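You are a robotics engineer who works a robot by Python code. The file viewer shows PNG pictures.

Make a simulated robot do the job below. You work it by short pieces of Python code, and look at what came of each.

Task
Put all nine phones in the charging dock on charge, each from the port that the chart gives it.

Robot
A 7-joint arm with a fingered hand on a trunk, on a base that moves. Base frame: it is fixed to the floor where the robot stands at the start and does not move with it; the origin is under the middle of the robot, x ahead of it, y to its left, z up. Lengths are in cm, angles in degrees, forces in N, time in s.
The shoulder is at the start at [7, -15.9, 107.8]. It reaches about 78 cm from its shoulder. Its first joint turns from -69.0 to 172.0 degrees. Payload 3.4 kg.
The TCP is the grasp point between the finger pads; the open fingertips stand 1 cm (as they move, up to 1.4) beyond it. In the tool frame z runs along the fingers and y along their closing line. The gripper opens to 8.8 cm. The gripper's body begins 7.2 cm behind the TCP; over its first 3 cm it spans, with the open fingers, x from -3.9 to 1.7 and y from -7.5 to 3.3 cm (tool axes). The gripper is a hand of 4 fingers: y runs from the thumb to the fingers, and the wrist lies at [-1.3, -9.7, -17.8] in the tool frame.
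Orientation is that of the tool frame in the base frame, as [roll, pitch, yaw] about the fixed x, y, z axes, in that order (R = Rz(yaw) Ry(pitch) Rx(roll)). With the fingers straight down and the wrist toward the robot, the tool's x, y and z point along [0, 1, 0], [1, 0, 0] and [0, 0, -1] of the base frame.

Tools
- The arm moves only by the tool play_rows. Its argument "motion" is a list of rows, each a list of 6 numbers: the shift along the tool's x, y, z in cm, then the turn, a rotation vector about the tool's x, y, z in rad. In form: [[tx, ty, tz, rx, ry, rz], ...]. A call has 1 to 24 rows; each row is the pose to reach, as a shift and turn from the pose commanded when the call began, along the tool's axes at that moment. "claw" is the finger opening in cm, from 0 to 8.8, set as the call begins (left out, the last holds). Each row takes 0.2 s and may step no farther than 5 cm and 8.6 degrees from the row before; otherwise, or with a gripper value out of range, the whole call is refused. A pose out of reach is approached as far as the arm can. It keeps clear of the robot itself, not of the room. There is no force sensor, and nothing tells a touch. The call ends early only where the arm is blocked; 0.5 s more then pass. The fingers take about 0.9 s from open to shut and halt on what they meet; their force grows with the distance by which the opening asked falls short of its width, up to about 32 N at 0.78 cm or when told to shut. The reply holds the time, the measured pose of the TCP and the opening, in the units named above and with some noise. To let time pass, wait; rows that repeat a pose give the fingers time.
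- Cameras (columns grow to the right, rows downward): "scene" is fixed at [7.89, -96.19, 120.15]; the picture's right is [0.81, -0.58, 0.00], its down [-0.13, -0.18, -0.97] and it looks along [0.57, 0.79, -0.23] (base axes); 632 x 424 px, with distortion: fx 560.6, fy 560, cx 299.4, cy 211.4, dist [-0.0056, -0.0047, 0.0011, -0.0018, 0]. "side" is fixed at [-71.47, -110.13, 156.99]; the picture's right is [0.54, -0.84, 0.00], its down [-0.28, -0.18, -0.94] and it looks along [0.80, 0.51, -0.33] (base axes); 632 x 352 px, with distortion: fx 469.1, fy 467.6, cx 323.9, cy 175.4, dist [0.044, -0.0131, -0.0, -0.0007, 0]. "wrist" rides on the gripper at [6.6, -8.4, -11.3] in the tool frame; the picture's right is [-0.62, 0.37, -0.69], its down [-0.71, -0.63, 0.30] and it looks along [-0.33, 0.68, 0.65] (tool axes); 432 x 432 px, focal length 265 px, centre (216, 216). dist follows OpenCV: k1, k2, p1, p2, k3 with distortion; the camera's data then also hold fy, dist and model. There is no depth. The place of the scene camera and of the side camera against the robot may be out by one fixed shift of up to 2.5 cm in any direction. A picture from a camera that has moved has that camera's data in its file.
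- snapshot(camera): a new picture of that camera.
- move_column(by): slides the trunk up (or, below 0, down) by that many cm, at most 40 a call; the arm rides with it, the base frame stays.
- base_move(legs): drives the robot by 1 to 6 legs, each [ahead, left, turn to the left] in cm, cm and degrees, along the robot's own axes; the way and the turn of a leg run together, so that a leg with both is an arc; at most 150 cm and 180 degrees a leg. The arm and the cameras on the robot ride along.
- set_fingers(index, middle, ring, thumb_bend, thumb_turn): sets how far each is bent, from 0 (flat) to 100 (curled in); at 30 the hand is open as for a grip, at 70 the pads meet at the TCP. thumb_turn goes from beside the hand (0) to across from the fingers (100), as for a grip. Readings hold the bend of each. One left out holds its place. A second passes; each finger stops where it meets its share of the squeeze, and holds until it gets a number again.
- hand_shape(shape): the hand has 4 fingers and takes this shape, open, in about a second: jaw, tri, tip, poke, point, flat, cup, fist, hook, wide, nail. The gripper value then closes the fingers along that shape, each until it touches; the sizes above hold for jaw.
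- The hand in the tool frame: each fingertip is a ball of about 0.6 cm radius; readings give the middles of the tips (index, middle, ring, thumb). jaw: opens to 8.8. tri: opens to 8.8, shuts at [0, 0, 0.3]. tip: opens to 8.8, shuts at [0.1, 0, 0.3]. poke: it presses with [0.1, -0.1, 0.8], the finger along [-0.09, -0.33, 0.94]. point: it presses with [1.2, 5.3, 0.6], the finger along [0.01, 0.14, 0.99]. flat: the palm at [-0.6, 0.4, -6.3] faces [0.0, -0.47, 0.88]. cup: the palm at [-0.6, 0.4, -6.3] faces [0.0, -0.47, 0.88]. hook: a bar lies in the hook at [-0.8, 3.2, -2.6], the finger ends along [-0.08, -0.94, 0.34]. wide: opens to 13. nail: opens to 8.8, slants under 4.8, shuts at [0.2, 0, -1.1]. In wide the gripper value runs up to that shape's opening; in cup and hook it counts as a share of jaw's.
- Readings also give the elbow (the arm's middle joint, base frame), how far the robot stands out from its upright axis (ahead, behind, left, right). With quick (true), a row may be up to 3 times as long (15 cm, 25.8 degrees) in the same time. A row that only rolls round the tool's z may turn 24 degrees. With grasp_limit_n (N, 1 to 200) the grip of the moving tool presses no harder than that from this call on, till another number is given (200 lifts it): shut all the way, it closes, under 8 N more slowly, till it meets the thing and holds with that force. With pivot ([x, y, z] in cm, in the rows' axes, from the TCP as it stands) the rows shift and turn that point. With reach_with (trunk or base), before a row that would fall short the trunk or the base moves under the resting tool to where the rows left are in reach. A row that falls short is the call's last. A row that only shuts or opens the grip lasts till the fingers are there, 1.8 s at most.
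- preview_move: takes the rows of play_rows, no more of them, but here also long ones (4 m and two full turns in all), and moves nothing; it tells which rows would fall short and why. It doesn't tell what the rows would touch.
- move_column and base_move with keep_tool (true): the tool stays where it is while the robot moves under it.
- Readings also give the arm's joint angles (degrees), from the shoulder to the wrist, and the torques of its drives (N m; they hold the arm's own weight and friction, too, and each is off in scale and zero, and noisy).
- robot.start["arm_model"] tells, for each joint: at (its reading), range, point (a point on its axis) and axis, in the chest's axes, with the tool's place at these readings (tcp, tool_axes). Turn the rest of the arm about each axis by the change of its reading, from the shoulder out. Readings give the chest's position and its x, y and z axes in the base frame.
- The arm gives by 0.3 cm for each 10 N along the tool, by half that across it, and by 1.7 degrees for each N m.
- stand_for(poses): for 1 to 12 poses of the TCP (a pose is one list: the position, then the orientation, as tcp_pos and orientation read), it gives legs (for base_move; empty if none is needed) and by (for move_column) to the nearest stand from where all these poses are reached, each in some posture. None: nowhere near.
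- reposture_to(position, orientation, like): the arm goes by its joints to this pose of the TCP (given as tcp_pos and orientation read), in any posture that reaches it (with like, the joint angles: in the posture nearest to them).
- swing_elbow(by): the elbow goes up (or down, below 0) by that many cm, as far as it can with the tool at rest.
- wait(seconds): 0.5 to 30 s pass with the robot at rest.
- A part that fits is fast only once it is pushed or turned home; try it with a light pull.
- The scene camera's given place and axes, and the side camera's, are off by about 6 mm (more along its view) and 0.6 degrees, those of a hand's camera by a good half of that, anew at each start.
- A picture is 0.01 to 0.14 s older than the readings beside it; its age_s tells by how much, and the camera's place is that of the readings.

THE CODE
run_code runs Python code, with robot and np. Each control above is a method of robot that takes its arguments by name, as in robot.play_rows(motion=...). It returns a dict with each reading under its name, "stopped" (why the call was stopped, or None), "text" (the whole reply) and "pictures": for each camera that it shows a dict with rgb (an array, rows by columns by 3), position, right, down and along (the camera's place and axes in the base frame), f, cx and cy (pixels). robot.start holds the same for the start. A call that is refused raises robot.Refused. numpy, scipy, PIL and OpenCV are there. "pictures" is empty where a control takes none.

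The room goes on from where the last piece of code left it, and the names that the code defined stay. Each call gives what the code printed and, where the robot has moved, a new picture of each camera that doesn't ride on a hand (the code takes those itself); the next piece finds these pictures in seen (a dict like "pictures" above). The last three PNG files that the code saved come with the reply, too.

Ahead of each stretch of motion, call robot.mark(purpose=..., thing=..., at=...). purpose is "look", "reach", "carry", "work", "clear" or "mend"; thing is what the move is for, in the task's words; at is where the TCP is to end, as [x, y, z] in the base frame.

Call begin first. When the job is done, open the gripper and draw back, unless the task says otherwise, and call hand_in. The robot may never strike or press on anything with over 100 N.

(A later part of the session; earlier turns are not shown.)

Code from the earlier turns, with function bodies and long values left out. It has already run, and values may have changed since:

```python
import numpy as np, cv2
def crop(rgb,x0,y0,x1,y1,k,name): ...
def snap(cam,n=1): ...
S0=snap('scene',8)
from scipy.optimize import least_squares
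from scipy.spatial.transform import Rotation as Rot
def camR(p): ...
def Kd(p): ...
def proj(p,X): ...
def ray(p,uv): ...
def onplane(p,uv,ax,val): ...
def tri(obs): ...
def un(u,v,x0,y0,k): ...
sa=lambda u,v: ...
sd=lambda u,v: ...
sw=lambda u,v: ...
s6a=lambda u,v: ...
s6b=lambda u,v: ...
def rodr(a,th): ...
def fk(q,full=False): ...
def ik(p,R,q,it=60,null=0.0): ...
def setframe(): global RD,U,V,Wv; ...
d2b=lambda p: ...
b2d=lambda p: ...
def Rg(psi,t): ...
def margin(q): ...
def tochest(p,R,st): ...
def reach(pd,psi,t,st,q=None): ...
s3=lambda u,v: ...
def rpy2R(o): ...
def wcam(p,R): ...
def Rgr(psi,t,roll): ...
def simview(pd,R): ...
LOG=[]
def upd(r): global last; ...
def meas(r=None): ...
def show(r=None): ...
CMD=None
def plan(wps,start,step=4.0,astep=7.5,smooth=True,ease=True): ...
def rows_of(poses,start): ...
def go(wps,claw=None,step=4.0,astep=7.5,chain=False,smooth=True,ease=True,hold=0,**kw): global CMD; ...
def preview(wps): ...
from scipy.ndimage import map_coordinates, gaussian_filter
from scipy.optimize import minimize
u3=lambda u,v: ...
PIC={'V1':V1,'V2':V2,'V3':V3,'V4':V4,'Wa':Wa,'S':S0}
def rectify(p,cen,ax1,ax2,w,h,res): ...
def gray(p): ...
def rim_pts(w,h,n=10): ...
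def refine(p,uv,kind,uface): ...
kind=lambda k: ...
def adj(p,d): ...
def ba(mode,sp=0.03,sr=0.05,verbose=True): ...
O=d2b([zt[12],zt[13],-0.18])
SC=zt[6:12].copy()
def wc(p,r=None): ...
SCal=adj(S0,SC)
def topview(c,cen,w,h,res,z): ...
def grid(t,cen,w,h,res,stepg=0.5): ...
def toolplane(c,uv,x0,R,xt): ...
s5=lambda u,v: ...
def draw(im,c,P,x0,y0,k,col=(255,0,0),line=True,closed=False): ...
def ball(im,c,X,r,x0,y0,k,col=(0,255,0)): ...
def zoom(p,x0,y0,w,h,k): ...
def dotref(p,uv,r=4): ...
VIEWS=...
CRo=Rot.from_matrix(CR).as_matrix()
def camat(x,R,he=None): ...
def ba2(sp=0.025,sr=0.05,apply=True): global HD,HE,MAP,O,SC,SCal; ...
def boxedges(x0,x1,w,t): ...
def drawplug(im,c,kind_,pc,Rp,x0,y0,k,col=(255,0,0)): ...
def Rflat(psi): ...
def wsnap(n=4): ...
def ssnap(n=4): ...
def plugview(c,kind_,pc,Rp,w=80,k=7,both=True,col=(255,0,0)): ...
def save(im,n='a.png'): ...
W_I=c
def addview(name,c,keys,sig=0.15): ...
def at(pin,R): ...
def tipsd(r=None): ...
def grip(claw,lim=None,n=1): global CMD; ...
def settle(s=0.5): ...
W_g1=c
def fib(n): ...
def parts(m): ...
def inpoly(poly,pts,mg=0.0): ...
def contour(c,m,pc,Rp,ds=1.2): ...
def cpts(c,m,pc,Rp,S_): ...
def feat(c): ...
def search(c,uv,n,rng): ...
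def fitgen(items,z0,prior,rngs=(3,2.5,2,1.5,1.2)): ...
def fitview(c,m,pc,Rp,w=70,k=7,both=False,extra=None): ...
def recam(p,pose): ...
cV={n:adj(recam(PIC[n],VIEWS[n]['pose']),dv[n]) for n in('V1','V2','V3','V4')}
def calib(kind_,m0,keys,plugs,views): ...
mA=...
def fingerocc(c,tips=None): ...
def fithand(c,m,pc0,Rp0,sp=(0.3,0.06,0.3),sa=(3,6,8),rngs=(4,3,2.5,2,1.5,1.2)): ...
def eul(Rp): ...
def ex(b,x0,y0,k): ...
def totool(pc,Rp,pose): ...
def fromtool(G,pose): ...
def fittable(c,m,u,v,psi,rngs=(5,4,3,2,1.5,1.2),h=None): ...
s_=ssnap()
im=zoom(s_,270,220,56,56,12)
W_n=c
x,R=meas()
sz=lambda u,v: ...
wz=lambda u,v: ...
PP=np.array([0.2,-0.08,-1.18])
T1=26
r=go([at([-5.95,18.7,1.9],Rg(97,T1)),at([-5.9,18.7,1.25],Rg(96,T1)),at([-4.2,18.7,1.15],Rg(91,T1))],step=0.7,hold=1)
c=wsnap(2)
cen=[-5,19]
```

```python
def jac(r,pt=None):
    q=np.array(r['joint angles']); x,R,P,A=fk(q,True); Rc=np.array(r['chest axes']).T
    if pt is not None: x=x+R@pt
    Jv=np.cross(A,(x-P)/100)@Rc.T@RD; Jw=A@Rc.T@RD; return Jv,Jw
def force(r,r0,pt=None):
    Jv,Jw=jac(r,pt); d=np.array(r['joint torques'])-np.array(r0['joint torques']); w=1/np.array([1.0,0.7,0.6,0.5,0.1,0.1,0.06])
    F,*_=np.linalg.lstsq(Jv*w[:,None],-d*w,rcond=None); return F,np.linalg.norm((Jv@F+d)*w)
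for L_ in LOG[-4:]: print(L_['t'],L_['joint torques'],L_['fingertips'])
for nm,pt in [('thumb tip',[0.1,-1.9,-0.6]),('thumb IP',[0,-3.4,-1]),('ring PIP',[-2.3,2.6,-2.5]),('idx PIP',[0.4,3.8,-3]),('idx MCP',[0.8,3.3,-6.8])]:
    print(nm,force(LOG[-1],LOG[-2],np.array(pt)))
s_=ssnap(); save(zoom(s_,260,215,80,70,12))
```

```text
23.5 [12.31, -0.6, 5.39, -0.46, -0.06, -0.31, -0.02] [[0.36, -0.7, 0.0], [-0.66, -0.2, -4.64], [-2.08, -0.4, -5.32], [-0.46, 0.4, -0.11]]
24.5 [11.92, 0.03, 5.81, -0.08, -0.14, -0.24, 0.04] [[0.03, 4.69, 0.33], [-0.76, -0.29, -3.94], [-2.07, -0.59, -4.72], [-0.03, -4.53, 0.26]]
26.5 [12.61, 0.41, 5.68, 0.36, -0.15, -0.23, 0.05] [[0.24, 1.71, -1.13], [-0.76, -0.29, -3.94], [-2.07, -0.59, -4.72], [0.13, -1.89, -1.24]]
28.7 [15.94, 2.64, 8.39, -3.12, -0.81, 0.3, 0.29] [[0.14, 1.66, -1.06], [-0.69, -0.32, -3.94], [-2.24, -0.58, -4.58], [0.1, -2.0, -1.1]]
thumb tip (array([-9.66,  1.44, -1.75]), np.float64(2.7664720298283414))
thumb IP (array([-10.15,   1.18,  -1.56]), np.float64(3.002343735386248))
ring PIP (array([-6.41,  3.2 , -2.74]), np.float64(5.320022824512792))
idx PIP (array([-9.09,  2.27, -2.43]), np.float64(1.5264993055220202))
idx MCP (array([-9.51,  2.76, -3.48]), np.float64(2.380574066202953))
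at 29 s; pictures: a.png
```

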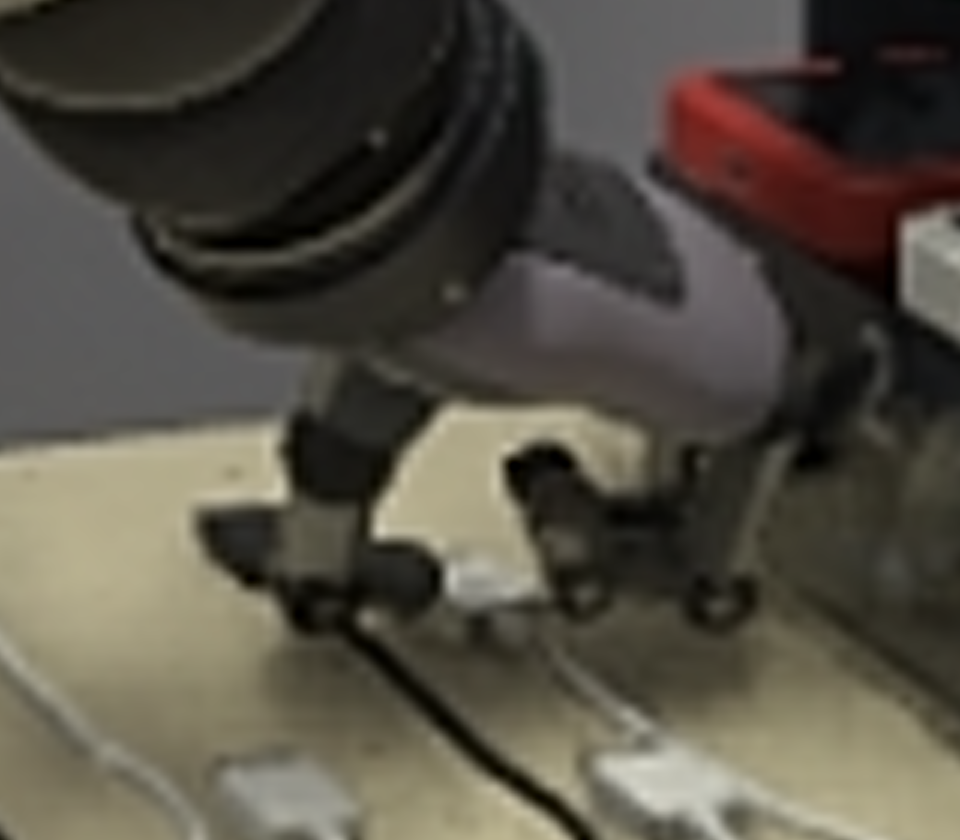

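```python
r0=LOG[-2]
r=go([at([-5.2,18.7,1.05],Rg(92,T1)),at([-5.2,18.7,0.55],Rg(92,T1))],step=0.5,chain=True,hold=1); print(tipsd(),r['joint torques'],force(r,r0,PP))
r=grip(0,5); r=settle(); print(force(r,r0,PP))
c=wsnap(); s_=ssnap(); save(np.hstack([zoom(c,150,200,107,107,6)[:640,:640],zoom(s_,275,240,40,40,16)]))
```

```text
rows 5 t 30.3 tcp [-5.13 19.09 -0.26] err [0.   0.05 0.34] ang 0.53 open 2.93 q [82, 42, 65, 96, 36, 26, -81]
[[-3.03 18.71  0.78]
 [-7.19 18.73  0.9 ]] [10.11, 0.59, 3.05, 0.01, 0.09, 0.16, -0.08] (array([0.73, 0.1 , 5.54]), np.float64(1.0603121130422886))
grip t 31.3 None open 1.65 tips [0.22, 1.24, -1.19] [0.31, -1.13, -1.27] dock [[-3.9, 18.72, 0.69], [-6.27, 18.7, 0.81]]
settle tcp [-5.16 19.03 -0.42] open 1.52 tips [0.21, 1.24, -1.13] [0.26, -1.21, -1.14] dock [[-3.92, 18.75, 0.69], [-6.37, 18.72, 0.72]] tq [11.13, 1.07, 4.11, 0.31, -0.06, 0.08, -0.07]
(array([1.6 , 1.39, 2.04]), np.float64(0.8548718024195979))
at 32 s; pictures: scene, side, a.png
```

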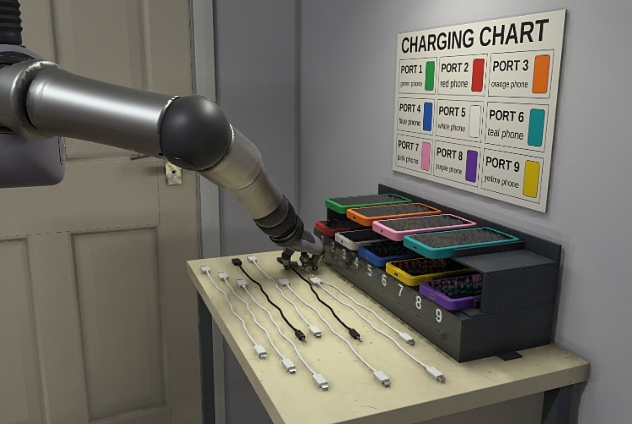

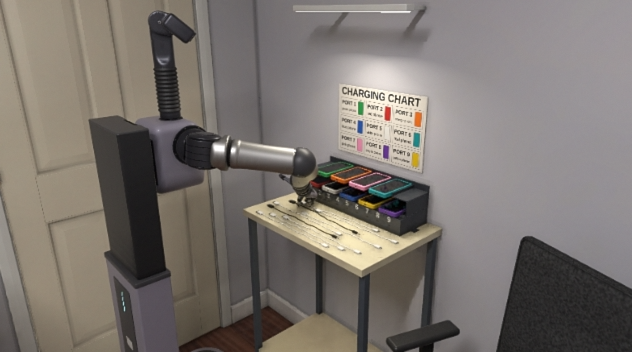

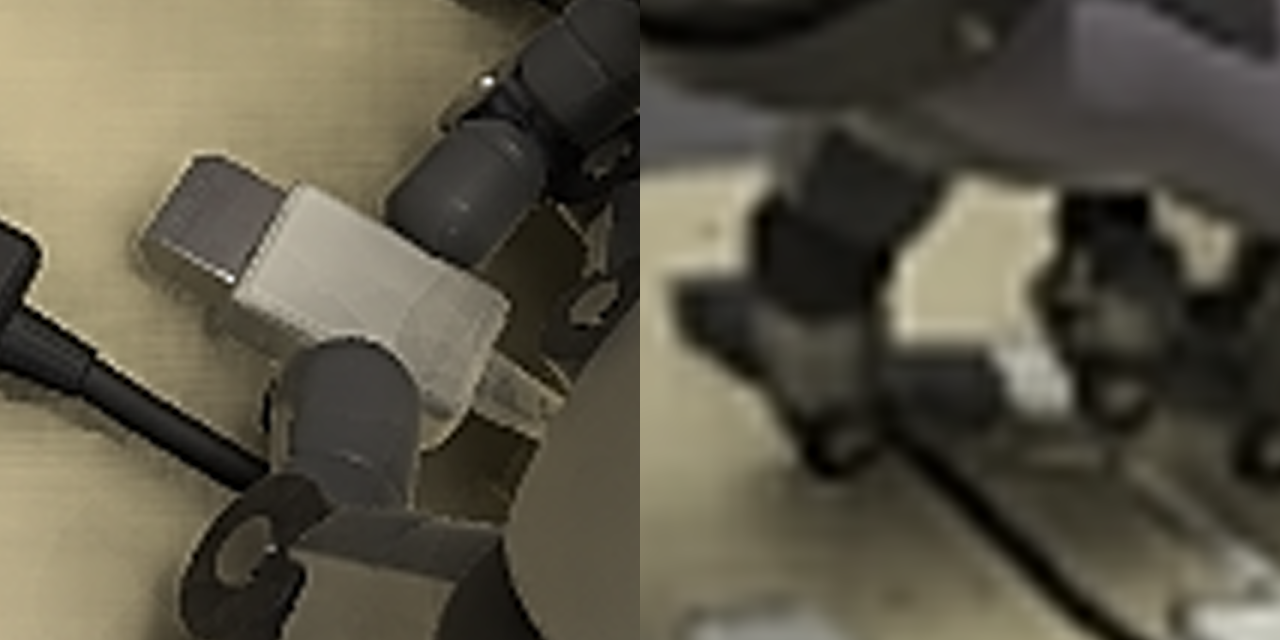

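```python
def fingerocc(c,tips=None):
    x,R=c['pose']; tp=c['tips'] if tips is None else tips; ui,ut=proj(c,x+tp[[0,3]]@R.T)
    th=ut+np.array([[-14,6],[-13,-4],[-7,-11],[1,-12.5],[9,-9],[13,-2],[13,17],[29,18],[33,0],[42,-16],[120,-60],[120,80],[-30,80],[-30,24],[-14,12]])
    ix=ui+np.array([[-11,1],[-8,-7],[0,-17],[30,-44],[80,-60],[80,20],[28,30],[16,22],[16,2],[5,10],[-3,10.5],[-9,7]])
    c['occ']=[th,ix]; return c
def exocc(c):
    def ex(b,x0,y0,k):
        for p_ in c['occ']: cv2.polylines(b,[np.round((p_-[x0,y0]+0.5)*k).astype(np.int32)],True,(0,255,255),1)
    return ex
c=fingerocc(c); pc,Rp=fithand(c,mA,d2b([-5.15,18.8,0.45]),Rflat(92),sp=(0.3,0.05,0.3),sa=(6,6,8)); print(b2d(pc),eul(Rp)); G=totool(pc,Rp,c['pose']); print(G[0])
i1=fitview(c,mA,pc,Rp,80,7,False,exocc(c))
robot.mark(purpose="carry",thing="big plug of the white cable to port 1",at=list(d2b([-1,20,1.7])))
r=go([at([-5.2,18.7,3.0],Rg(92,T1))],step=0.7,chain=True,hold=1); show()
c=fingerocc(wsnap()); pc,Rp=fithand(c,mA,*fromtool(G,c['pose']),sp=(0.3,0.05,0.3),sa=(6,8,8)); print(b2d(pc),eul(Rp),totool(pc,Rp,c['pose'])[0])
s_=ssnap(); save(np.hstack([i1,fitview(c,mA,pc,Rp,80,7,False,exocc(c)),zoom(s_,275,230,40,40,14)]))
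```

```text
fit d [ 0.14 -0.02  0.01  1.2  -0.65  1.12] sd [0.01 0.03 0.05 3.38 1.17 0.85] rms 0.12
[-5.14 18.94  0.46] [93.12  0.66  1.2 ]
[ 0.31  0.02 -0.83]
rows 5 t 32.9 tcp [-5.15 19.11  1.73] err [-0.02  0.07 -0.12] ang 0.55 open 1.26 q [84, 43, 66, 99, 39, 28, -84]
t 32.9 stop None tcp(dock) [-5.15 19.11  1.73] open 1.26 q [83.7, 42.7, 65.9, 98.6, 39.2, 27.9, -83.8] tips [0.16, 1.28, -1.0] [0.23, -1.22, -1.19]
fit d [ 0.04 -0.   -0.15  0.87 -0.6   0.19] sd [0.01 0.03 0.04 2.04 1.46 1.13] rms 0.10
[-5.13 19.07  2.45] [93.24  1.26  1.98] [ 0.28  0.02 -0.67]
at 33 s; pictures: scene, side, a.png
```

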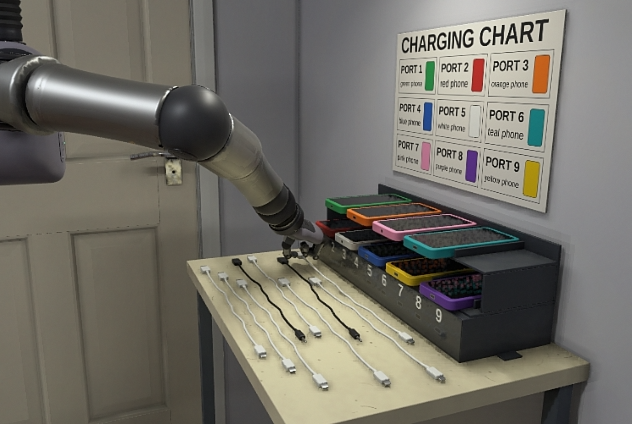

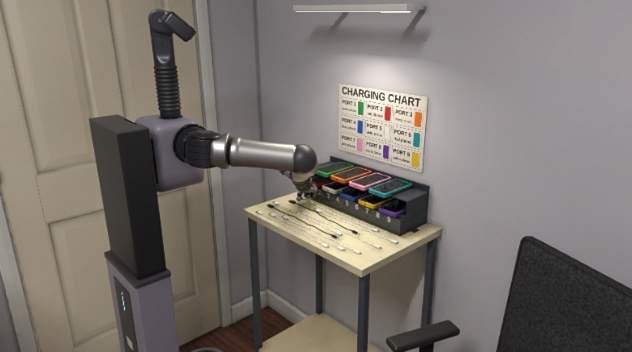

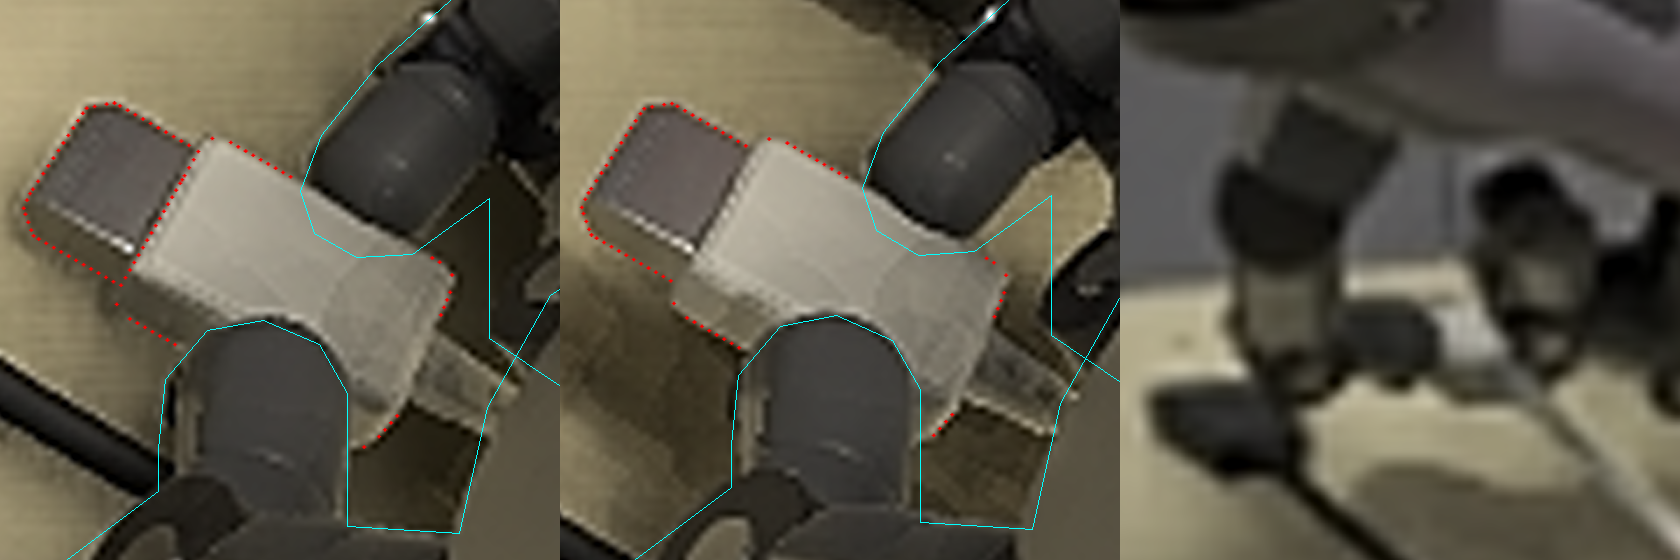

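```python
G=totool(pc,Rp,c['pose'])
def handfor(G,tip,Rp,m):
    "hand pose that puts the plug's tip at dock point tip with plug orientation Rp"
    R=Rp@G[1].T; pc=d2b(tip)-Rp@np.array([m['L']/2+m['l'],0,0]); return pc-R@G[0],R
r=go([at([-7.5,19.3,4.0],Rg(50,T1)),at([-5.6,20,3.0],Rg(-1,T1))],step=2,astep=7,hold=1); show()
c=fingerocc(wsnap()); pc,Rp=fithand(c,mA,*fromtool(G,c['pose']),sp=(0.3,0.05,0.3),sa=(6,8,8)); print(b2d(pc),eul(Rp),totool(pc,Rp,c['pose'])[0])
s_=ssnap(); save(np.hstack([fitview(c,mA,pc,Rp,80,7,False,exocc(c)),fitview(s_,mA,pc,Rp,40,14)])); save(zoom(c,0,0,432,432,2),'b.png')
```

```text
rows 15 t 36.1 tcp [-5.22 19.79  1.95] err [ 0.05 -0.12  0.1 ] ang 0.63 open 1.26 q [67, 11, 89, 80, 34, 109, -14]
t 36.1 stop None tcp(dock) [-5.22 19.79  1.95] open 1.26 q [66.7, 11.1, 88.7, 79.6, 33.9, 109.0, -14.3] tips [0.16, 1.28, -1.0] [0.22, -1.23, -1.07]
fit d [ 0.02  0.01  0.03  3.01 -1.51  2.58] sd [0.01 0.03 0.05 1.87 1.34 1.09] rms 0.22
[-5.23 19.78  2.7 ] [3.75 2.51 4.74] [ 0.31  0.01 -0.68]
at 36 s; pictures: scene, side, a.png, b.png
```

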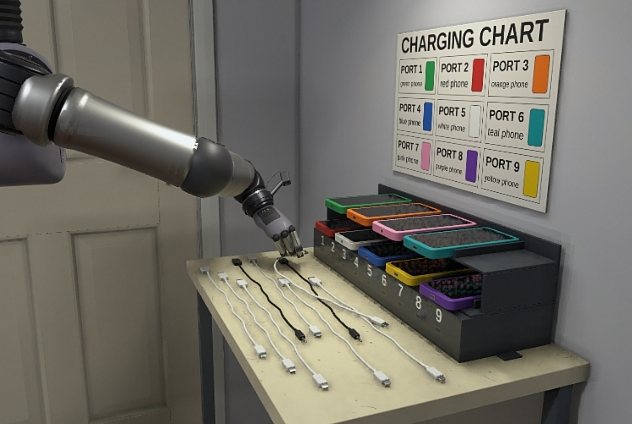

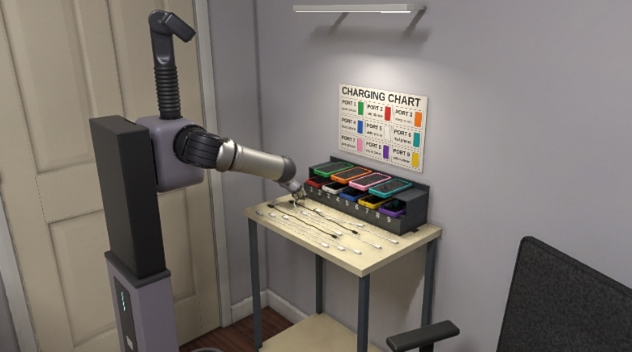

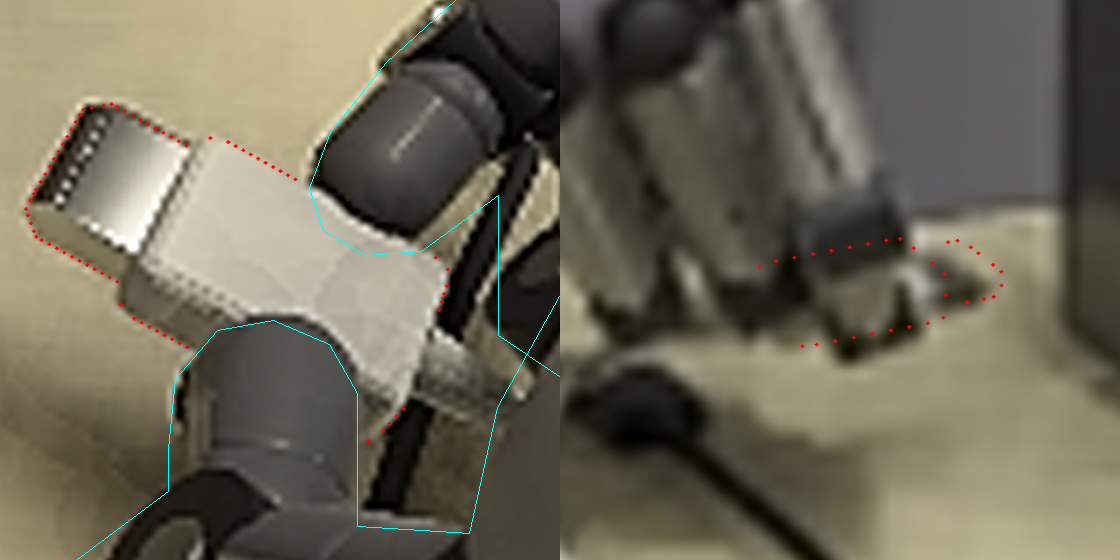

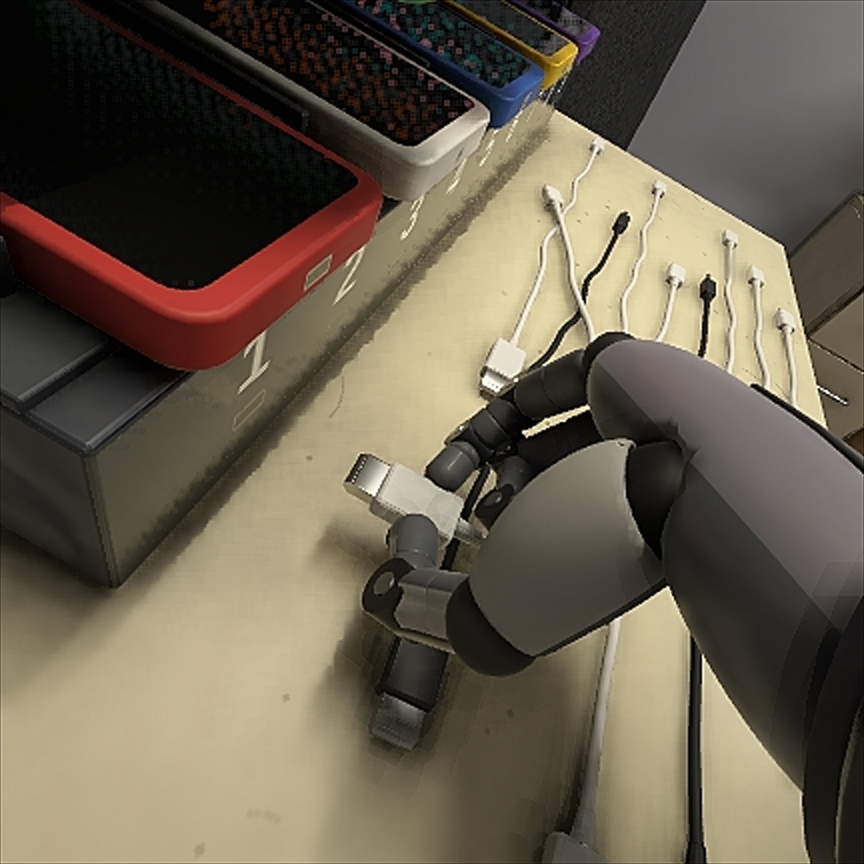

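```python
def drawport(im,c,k_,x0,y0,k,col=(0,255,0)):
    X=d2b(MAP[k_]); kd=kind(k_)
    if kd=='R': th=np.linspace(0,6.283,20); q=0.24*np.c_[np.cos(th),np.sin(th)]
    else: w,h=(1.38,0.62) if kd=='D' else (1.03,0.46); q=np.array([[-w,-h],[w,-h],[w,h],[-w,h]])/2
    draw(im,c,X+q[:,:1]*V+q[:,1:]*Wv,x0,y0,k,col,closed=True)
def portview(c,k_,w=40,k=8):
    uv=proj(c,d2b(MAP[k_]))[0]; x0,y0=int(uv[0]-w/2),int(uv[1]-w/2); a=zoom(c,x0,y0,w,w,k); a=np.clip((a.astype(float)-a.mean())*2+110,0,255).astype(np.uint8); b=a.copy(); drawport(b,c,k_,x0,y0,k); return np.hstack([a,b])
W_p1=c; S_p1=s_
save(np.vstack([np.hstack([portview(c,'D1'),portview(c,'P1')]),np.hstack([portview(s_,'P1',20,16),portview(s_,'P2',20,16)])]))
addview('Wp1',c,['D1','P1'],0.25); print(proj(c,d2b(MAP['FL'])),sw(117,587))
```

```text
D1 [-0.38 -4.79]; P1 [-1.21  2.25]; 
[[ 59.51 301.19]] [ 58.25 293.25]
at 36 s; pictures: a.png
```

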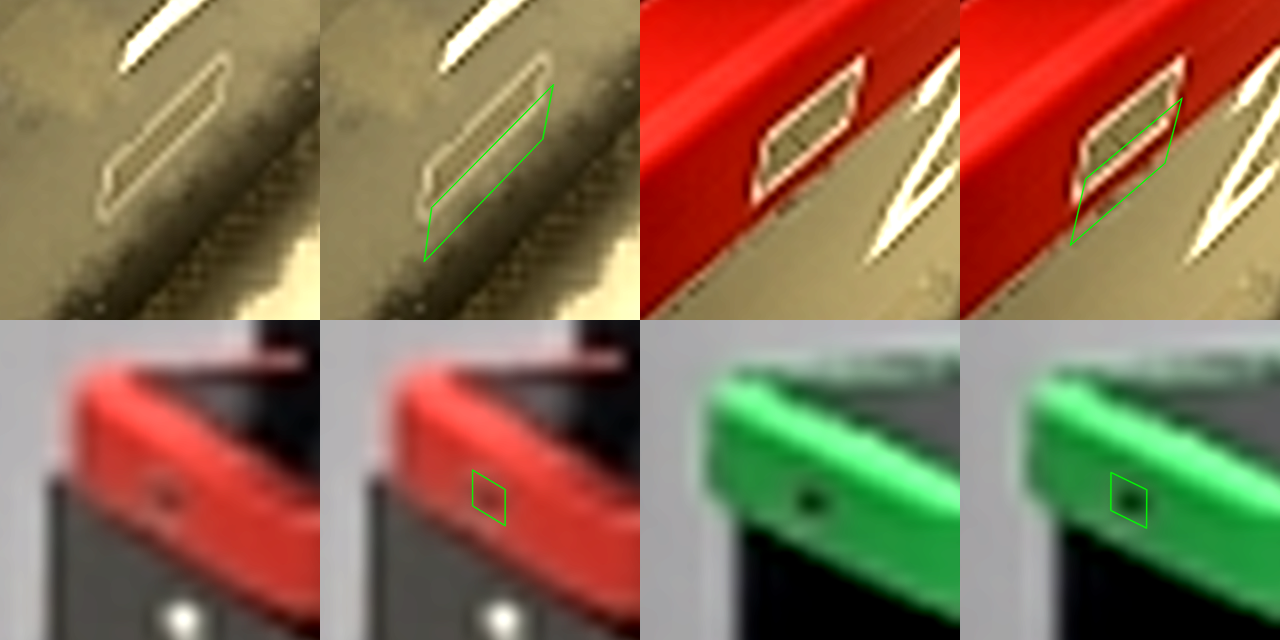

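```python
pg=snap('wrist'); x,R=meas(); print('given cam in tool',R.T@(pg['position']-x),np.degrees(Rot.from_matrix((camR(pg)@R)@CRo.T).as_rotvec()))
xf,Rf=fk(np.array(last['joint angles'])); Rc=np.array(last['chest axes']).T; print('fk-tcp',(Rc@xf+last['chest position']-x)@RD, last['chest position'])
uv=proj(c,d2b(MAP['P1']))[0]; VIEWS['Wp1']['obs']['P1']=(refine(c,uv+[0.3,-5],'C',MAP['P1'][0]),0.2); print(VIEWS['Wp1']['obs']['P1'][0]-uv)
VIEWS['Wp1']['obs']['FL']=(sw(117,587),1.0)
cen=[-8,24]
save(np.hstack([grid(topview(k,cen,16,16,0.03,0),cen,16,16,0.03,1) for k in(cV['WI'],W_n,W_p1)]))
```

```text
given cam in tool [  6.41  -8.37 -11.23] [0.06 0.08 0.11]
fk-tcp [-0.19  0.27 -0.01] [18.82, 4.65, 119.23]
[ 0.17 -5.09]
at 36 s; pictures: a.png
```

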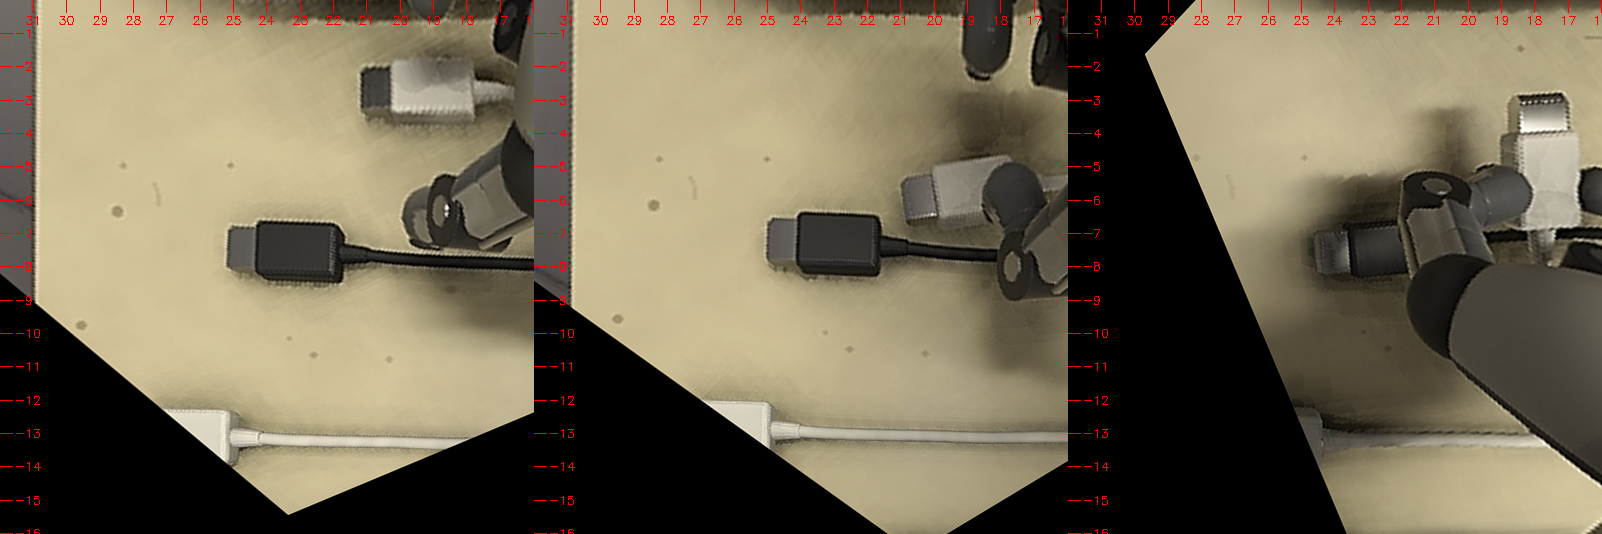

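```python
from scipy.ndimage import minimum_filter, median_filter, maximum_filter
def specks(c):
    a=c['f32']; L=a.mean(2); ch=(a[...,0]-a[...,2])/(L+1); tab=(ch>0.17)&(ch<0.5)&(np.abs(a[...,0]-a[...,1])<0.12*L)&(L>70)
    lg=np.log(L+5); bg=median_filter(lg,size=13); d=gaussian_filter(bg-lg,1.0)
    pk=(d==maximum_filter(d,7))&(d>0.045)&minimum_filter(tab,11); out=[]
    for y,x in zip(*np.nonzero(pk)):
        if min(x,y)<9 or max(x,y)>422: continue
        w=(bg-lg)[y-7:y+8,x-7:x+8]; yy,xx=np.mgrid[-7:8,-7:8]; rr=np.hypot(xx,yy); pkv=d[y,x]
        ring=gaussian_filter(w,0.8)[(rr>5.2)&(rr<=7)]
        if ring.max()>0.45*pkv: continue
        m_=np.clip(w-0.3*pkv,0,None)*(rr<=5); cx,cy=(m_*xx).sum()/m_.sum(),(m_*yy).sum()/m_.sum()
        C=np.cov(np.array([xx.ravel(),yy.ravel()]),aweights=m_.ravel()+1e-9,bias=True); ev=np.linalg.eigvalsh(C)
        if ev[1]>4.5*max(ev[0],0.25): continue
        uv=np.array([x+cx,y+cy]); X=b2d(onplane(c,uv,2,O[2]))
        if X[0]<-0.3 and X[0]>-26 and abs(X[1])<30.5 and np.linalg.norm(d2b(X)-c['position'])<30: out.append((uv,X[:2]))
    return out
ALL={n:recam(PIC[n],VIEWS[n]['pose']) for n in('V1','V2','V3','V4')}
ALL.update(WI=recam(W_I,W_I['pose']),Wn=recam(W_n,W_n['pose']),Wp1=recam(W_p1,W_p1['pose']),Wg=recam(W_g1,W_g1['pose']))
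def robust_refine(c,k_,rng=7):
    X=d2b(MAP[k_]); kd=kind(k_); uv=proj(c,X)[0]
    if kd=='R': return refine(c,uv,kd,MAP[k_][0]),1
    w,h=(1.38,0.62) if kd=='D' else (1.03,0.46); g=gaussian_filter(np.log((gray(c) if kd=='D' else c['f32'].min(2))+15),0.5)
    P=[proj(c,X+q[:,:1]*V+q[:,1:]*Wv) for q in(rim_pts(w,h),rim_pts(w-0.3,max(h-0.3,0.1)),rim_pts(w+0.3,h+0.3))]
    def sc(d):
        v=[map_coordinates(g,[p[:,1]+d[1],p[:,0]+d[0]],order=1,mode='nearest') for p in P]; return np.mean(np.clip(np.minimum(v[0]-v[1],v[0]-v[2]),-0.1,0.3))
    gs=np.arange(-rng,rng+.1,0.5); s,a,b=max((sc((a,b)),a,b) for a in gs for b in gs)
    g3=gaussian_filter(gray(c) if kd=='D' else c['f32'].min(2),0.5)
    res=minimize(lambda d:-map_coordinates(g3,[P[0][:,1]+d[1],P[0][:,0]+d[0]],order=3,mode='nearest',prefilter=False).mean(),[a,b],method='Nelder-Mead',options=dict(xatol=0.02,fatol=0.01,initial_simplex=np.array([a,b])+np.array([[0,0],[.3,0],[0,.3]])))
    return uv+(res.x if np.abs(res.x-[a,b]).max()<0.8 else np.array([a,b])),s
for n,ks in(('Wn',['D1','P1']),('Wg',['D1','P1','P2']),('Wp1',['D1','P1'])):
    c=ALL[n]; VIEWS.setdefault(n,dict(pose=(W_n if n=='Wn' else W_g1)['pose'],obs={}))
    for k_ in ks:
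        uv,s=robust_refine(c,k_); print(n,k_,uv-proj(c,d2b(MAP[k_]))[0],'%.2f'%s)
        if s>0.04: VIEWS[n]['obs'][k_]=(uv,0.2)
cl=[]
for n,c in ALL.items():
    for k_ in [k_ for k_ in VIEWS[n]['obs'] if k_[0]=='T']: del VIEWS[n]['obs'][k_]
    for uv,X in specks(c):
        for d in cl:
            if np.linalg.norm(d['X']-X)<0.4 and n not in d['o']: d['o'][n]=uv; break
        else: cl.append(dict(X=X,o={n:uv}))
DOTS={}
for i,d in enumerate(cl):
    if len(d['o'])>1:
        DOTS['T%d'%i]=d['X']
        for n,uv in d['o'].items(): VIEWS[n]['obs']['T%d'%i]=(uv,0.25)
print(len(cl),[(d['X'].round(1).tolist(),list(d['o'])) for d in cl if len(d['o'])>1])
dv=ba2(sp=0.08,sr=0.12)
for n in dv: print(n,dv[n])
```

```text
Wn D1 [ 1.73 -0.41] 0.26
Wn P1 [ 2.02 -0.52] 0.30
Wg D1 [0.62 1.13] 0.27
Wg P1 [0.83 1.59] 0.30
Wg P2 [2. 3.] 0.30
Wp1 D1 [-0.36 -4.86] 0.08
Wp1 P1 [ 0.19 -5.1 ] 0.09
28 [([-7.9, -16.8], ['V1', 'V2', 'V3']), ([-4.4, 3.3], ['V3', 'V4']), ([-7.4, -4.1], ['V3', 'V4']), ([-8.8, 14.2], ['V4', 'Wn']), ([-8.9, 10.8], ['V4', 'WI', 'Wn']), ([-5.0, 28.3], ['WI', 'Wn', 'Wg']), ([-6.4, 28.5], ['WI', 'Wn', 'Wg']), ([-5.0, 25.1], ['WI', 'Wn', 'Wp1', 'Wg']), ([-10.2, 23.3], ['WI', 'Wn', 'Wg']), ([-10.7, 22.6], ['WI', 'Wn', 'Wg']), ([-10.8, 20.3], ['WI', 'Wn', 'Wg'])]
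cost 52.750373391483095 295 he [ 0.094  0.193 -0.018  0.284  0.275  0.261] +- [0.045 0.057 0.097 0.106 0.104 0.081] 
sc [ 2.013  0.067 -1.678 -0.014  0.074 -0.355] 
dock [ 0.005 -0.061  0.018 -0.149  2.539  7.253 12.86  -0.622] +- [0.062 0.047 0.097 0.107 0.018 0.019 0.018 0.024]
dp [-0.011 -0.019 -0.01   0.011 -0.003  0.025  0.004  0.003 -0.   ] [-0.009 -0.027 -0.01  -0.015  0.    -0.009 -0.01  -0.037 -0.009]
dv max [0.083 0.146 0.082 0.076 0.089 0.279]
V1 [-0.02 -0.01  0.02  0.01  0.03 -0.08]
V2 [ 0.01  0.03 -0.04  0.04 -0.02  0.01]
V3 [-0.01 -0.   -0.01  0.03 -0.09 -0.08]
V4 [ 0.08  0.05 -0.02 -0.02  0.08 -0.02]
Wa [ 0.07  0.   -0.    0.03 -0.05  0.05]
WI [ 0.04 -0.03  0.08 -0.08 -0.07 -0.06]
Wp1 [ 0.01  0.15 -0.02  0.04 -0.    0.28]
Wn [-0.05  0.03 -0.03 -0.01  0.07 -0.02]
Wg [ 0.02 -0.12  0.04  0.03  0.    0.06]
at 36 s; pictures: none, as the robot has not moved
```

```python
cV={n:adj(ALL[n],dv[n]) for n in ALL}
DG={}; RES=0.03
for i in range(9):
    src=cV['V4' if i<3 else 'V3' if i<6 else 'V2']; cen=np.array([0,20-5*i,4.45]); DG[i+1]=(cen,rectify(src,d2b(cen),-V,-Wv,2.4,2.7,RES).astype(np.float32).mean(2))
save(np.hstack([DG[i][1] for i in DG]).astype(np.uint8).repeat(2,0).repeat(2,1),'b.png')
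HANDPOLY=np.array([[432,215],[385,192],[335,168],[300,163],[286,172],[258,182],[232,203],[218,215],[208,232],[205,250],[188,258],[178,290],[178,310],[205,325],[235,340],[262,340],[275,326],[330,292],[350,330],[400,395],[400,432],[432,432]],float)
def visible(c,X,mg=6):
    if (X-c['position'])@c['along']<3: return False
    uv=proj(c,X)
    return bool((uv>mg).all() and (uv<431-mg).all() and not inpoly(HANDPOLY,uv,mg-2)[0])
def digitobs(c,i,rng=6):
    cen,T_=DG[i]; X=d2b(cen); h,w=T_.shape
    if not visible(c,X,10): return None
    cs=np.array([[-1,1],[1,1],[1,-1],[-1,-1]]); P=X-cs[:,:1]*V*w*RES/2+cs[:,1:]*Wv*h*RES/2; q=proj(c,P)
    if cv2.contourArea(q.astype(np.float32))<120: return None
    k=4; x0,y0=np.floor(q.min(0))-rng-1; x1,y1=np.ceil(q.max(0))+rng+1
    H=cv2.getPerspectiveTransform(np.float32([[-.5,-.5],[w-.5,-.5],[w-.5,h-.5],[-.5,h-.5]]),np.float32((q-[x0,y0]+.5)*k-.5)); sz_=(int((x1-x0)*k),int((y1-y0)*k))
    Tw=cv2.warpPerspective(T_,H,sz_,borderMode=cv2.BORDER_REPLICATE); M=cv2.warpPerspective(np.ones_like(T_),H,sz_)>0.99; Tw=gaussian_filter(Tw,0.45*k)
    I=zoom(c,x0,y0,x1-x0,y1-y0,k).astype(np.float32).min(2); b=rng*k
    S_=cv2.matchTemplate(I,Tw[b:-b,b:-b].astype(np.float32),cv2.TM_CCOEFF_NORMED,mask=M[b:-b,b:-b].astype(np.float32)); S_=np.nan_to_num(S_,posinf=0)
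    y,x=np.unravel_index(S_.argmax(),S_.shape)
    if S_[y,x]<0.72 or min(x,y)==0 or y>=S_.shape[0]-1 or x>=S_.shape[1]-1: return None
    pb=lambda a,b_,d:0.5*(a-d)/min(a-2*b_+d,-1e-9)
    return proj(c,X)[0]+(np.array([x+pb(*S_[y,x-1:x+2]),y+pb(*S_[y-1:y+2,x])])-b)/k
USED=set()
def localize(c,verbose=True,sp=0.12,sr=0.2,skip=()):
    c0_=c; d=np.zeros(6); sk=specks(c)
    for rng in(6,2):
        c=adj(c0_,d); ob=[]
        for k_ in MAP:
            if k_[0] in 'DP' and k_ not in USED and k_ not in skip:
                X=d2b(MAP[k_]); dd=c['position']-X; dist=np.linalg.norm(dd)
                if visible(c,X) and dist<26 and -dd@U/dist>0.12 and kind(k_)!='R':
                    uv,s=robust_refine(c,k_,rng)
                    if s>0.04: ob.append((k_,X,uv,0.25))
        for i in DG:
            X=d2b(DG[i][0]); dd=c['position']-X
            if np.linalg.norm(dd)<26 and -dd@U>0.5:
                uv=digitobs(c,i,rng)
                if uv is not None: ob.append(('n%d'%i,X,uv,0.35))
        for uv,_ in sk:
            X=b2d(onplane(c,uv,2,O[2]))[:2]; k_=min(DOTS,key=lambda k:np.linalg.norm(DOTS[k]-X))
            if np.linalg.norm(DOTS[k_]-X)<(0.45 if rng>3 else 0.2): ob.append((k_,d2b(np.r_[DOTS[k_],0]),uv,0.4))
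        if not ob: print('no landmarks'); return c
        Xs=np.array([o[1] for o in ob]); UV=np.array([o[2] for o in ob]); sg=np.array([o[3] for o in ob])[:,None]
        s=least_squares(lambda d:np.r_[((proj(adj(c0_,d),Xs)-UV)/sg).ravel(),d[:3]/sp,d[3:]/sr],d,loss='soft_l1' if rng>3 else 'cauchy',f_scale=2); d=s.x
    c=adj(c0_,d); C=np.linalg.inv(s.jac.T@s.jac); c['d']=d
    if verbose: print('loc shift',(c['position']-c0_['position'])@RD,'rot',d[3:],'sd',np.sqrt(np.diag(C))[:3],{o[0]:round(float(np.linalg.norm(e)),1) for o,e in zip(ob,proj(c,Xs)-UV)})
    # true hand pose implied by the picture
    c1=camat(np.zeros(3),np.eye(3)); R=camR(c).T@camR(c1); c['pose_read']=c0_['pose']; c['pose']=(c['position']-R@c1['position'],R)
    return c
def rec(p):
    c=recam(p,p['pose']); c['pose']=p['pose']; c['tips']=p['tips']; return c
c=fingerocc(localize(rec(W_p1)))
pc,Rp=fithand(c,mA,*fromtool(G,c['pose']),sp=(0.3,0.04,0.3),sa=(4,8,8)); G2=totool(pc,Rp,c['pose'])
tipof=lambda pc,Rp,m:b2d(pc+Rp[:,0]*(m['L']/2+m['l']))
print('tip',tipof(pc,Rp,mA),eul(Rp),G2[0],'port',MAP['D1'])
SCal=adj(S0,SC); s_=dict(SCal); s_.update(rgb=S_p1['rgb'],f32=S_p1['f32'])
save(np.hstack([fitview(c,mA,pc,Rp,60,10,False),fitview(s_,mA,pc,Rp,24,25)]))
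```

```text
loc shift [-0.06  0.14 -0.08] rot [-0.02 -0.2   0.15] sd [0.05 0.04 0.03] {'D1': 0.4, 'P1': 0.2, 'n1': 0.8, 'n3': 0.7, 'T21': 0.3}
fit d [ 0.01  0.01  0.03  2.48 -1.4   2.39] sd [0.01 0.03 0.05 1.89 1.36 1.11] rms 0.23
tip [-3.31 20.08  2.71] [3.71 2.16 4.12] [ 0.3   0.01 -0.69] port [ 0.   20.    2.54]
at 36 s; pictures: b.png, a.png
```

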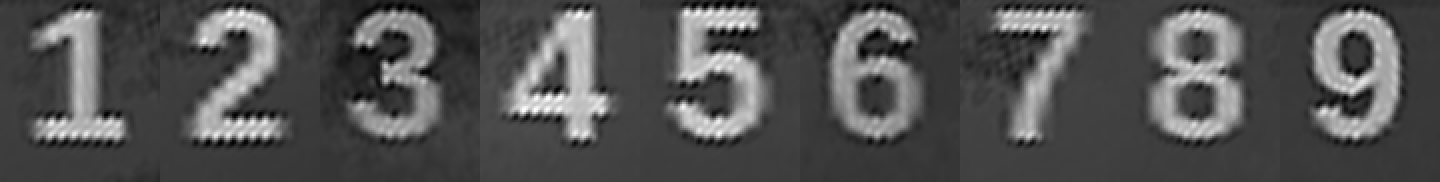

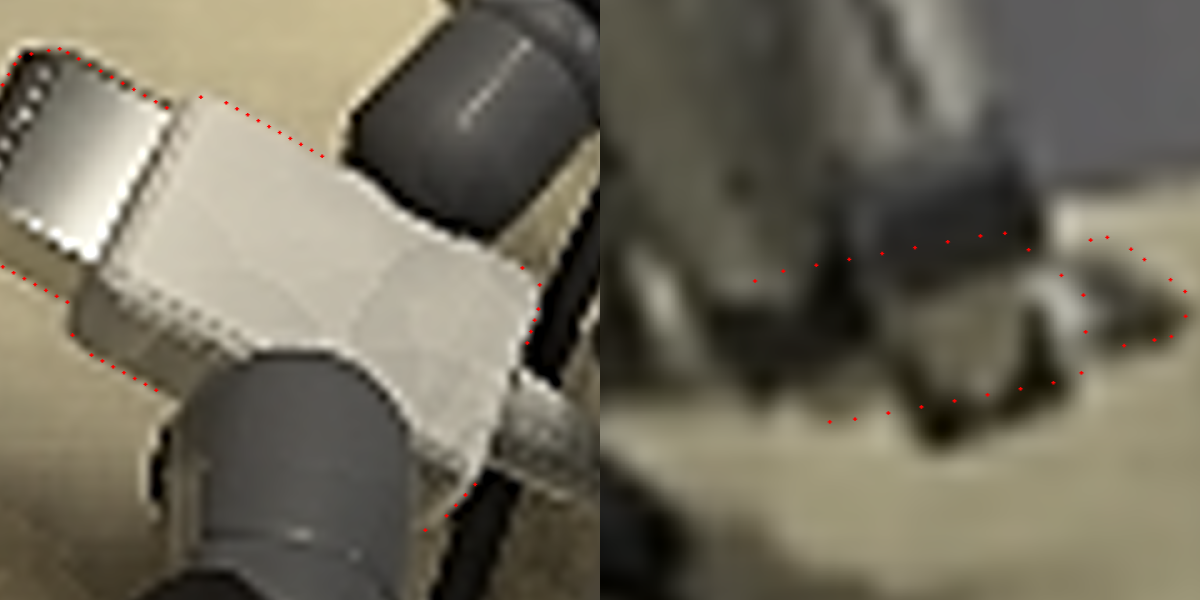

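```python
def Reul(y,p,r): return RD@Rot.from_euler('ZYX',[y,-p,r],degrees=True).as_matrix()
def moveplug(pc,Rp,m,targets,**kw):
    "relative move: takes the plug from (pc,Rp) through targets [(tip_dock,R)]"
    x0,R0_=CMD if CMD is not None else meas(); tip=d2b(tipof(pc,Rp,m)); w=[]
    for tp,Rt in targets:
        dR=Rt@Rp.T; w.append((d2b(tp)+dR@(x0-tip),dR@R0_))
    return go(w,chain=True,**kw)
def look(m,G,sa=(4,6,6),sp=(0.3,0.04,0.3),n=4,**kw):
    c=fingerocc(localize(wsnap(n),**kw)); pc,Rp=fithand(c,m,*fromtool(G,c['pose']),sp=sp,sa=sa); G2=totool(pc,Rp,c['pose'])
    print('tip',tipof(pc,Rp,m),'ypr',eul(Rp),'inhand',G2[0]); return c,pc,Rp,G2
def pair(c,m,pc,Rp,key=None,w=80,k=7):
    s_=ssnap(); cen=pc+Rp[:,0]*1.0
    ex=(lambda cc:(lambda b,x0,y0,k:drawport(b,cc,key,x0,y0,k))) if key else (lambda cc:None)
    def v(cc,w,k):
        uv=proj(cc,cen)[0]; x0,y0=int(uv[0]-w/2),int(uv[1]-w/2); b=zoom(cc,x0,y0,w,w,k); S_,_=contour(cc,m,pc,Rp)
        for q in cpts(cc,m,pc,Rp,S_): cv2.circle(b,tuple(np.round(((q-[x0,y0]+0.5)*k-0.5)*16).astype(int)),16,(255,0,0),-1,cv2.LINE_AA,4)
        if key: drawport(b,cc,key,x0,y0,k)
        return b
    return np.hstack([v(c,w,k),v(s_,w*k//16,16)])
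G=G2
robot.mark(purpose="work",thing="big plug into port 1",at=list(d2b([-1,20,1.7])))
r=moveplug(pc,Rp,mA,[([-0.8,20,2.54],Reul(0.5,0.5,1.5))],step=0.7,hold=2); r0=r
c,pc,Rp,G=look(mA,G); save(pair(c,mA,pc,Rp,'D1'))
```

```text
rows 6 t 38.3 tcp [-2.95 19.97  1.78] err [-0.11  0.02  0.06] ang 0.31 open 1.28 q [68, 5, 88, 66, 35, 107, -18]
loc shift [ 0.09 -0.06 -0.02] rot [-0.08  0.04 -0.02] sd [0.07 0.08 0.1 ] {'T24': 0.1, 'T23': 0.2}
fit d [-0.03 -0.04  0.02  1.66 -1.1   1.49] sd [0.01 0.04 0.05 1.78 1.38 1.17] rms 0.24
tip [-0.77 19.95  2.63] ypr [1.68 2.27 3.33] inhand [ 0.29  0.05 -0.72]
at 38 s; pictures: scene, side, a.png
```

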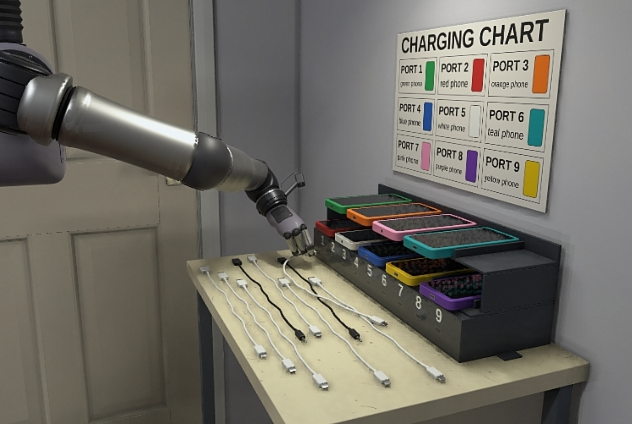

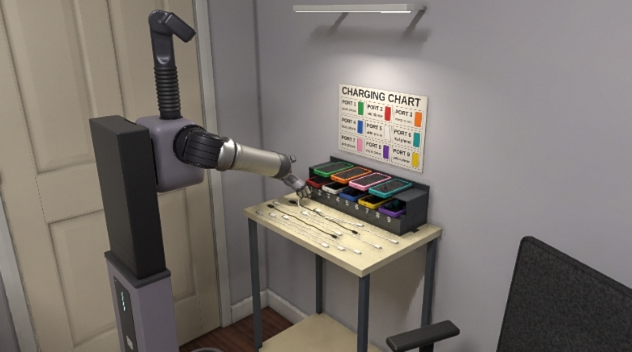

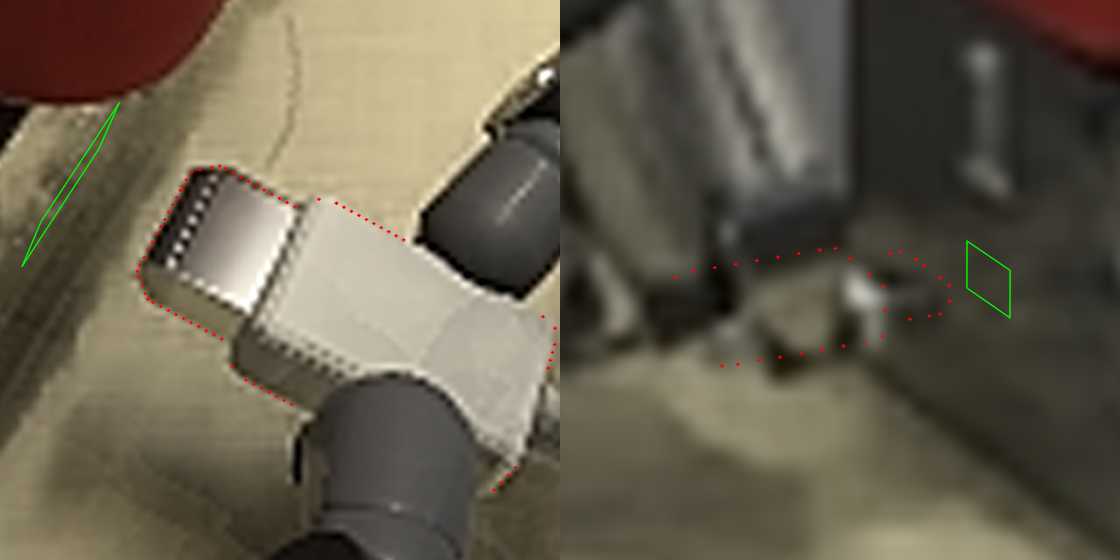

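```python
def pushd(d,step=0.3,hold=1,**kw):
    x,R=CMD; r=go([(x+RD@np.array(d,float),R)],chain=True,step=step,hold=hold,ease=False,**kw); F,e=force(r,r0,PP); print('F',F,'res %.1f'%e); return r
r=moveplug(pc,Rp,mA,[([-0.3,20,2.54],Reul(1,1.5,2.5)),([0.5,20,2.54],Reul(1,1.5,2.5))],step=0.35,hold=1,ease=False); print(force(r,r0,PP),r['fingertips'])
c=fingerocc(wsnap()); pc2,Rp2=fromtool(G,c['pose']); print(tipof(pc2,Rp2,mA)); save(pair(c,mA,pc2,Rp2,'D1'))
```

```text
rows 5 t 39.9 tcp [-1.78 19.98  1.74] err [-0.2  -0.03  0.08] ang 0.64 open 1.29 q [69, 2, 88, 59, 35, 106, -21]
(array([-3.61, -0.22,  0.46]), np.float64(1.522181368349085)) [[0.16, 1.28, -1.0], [-0.66, -0.22, -4.52], [-2.05, -0.47, -5.11], [0.25, -1.07, -1.16]]
[ 0.31 20.04  2.56]
at 40 s; pictures: scene, side, a.png
```

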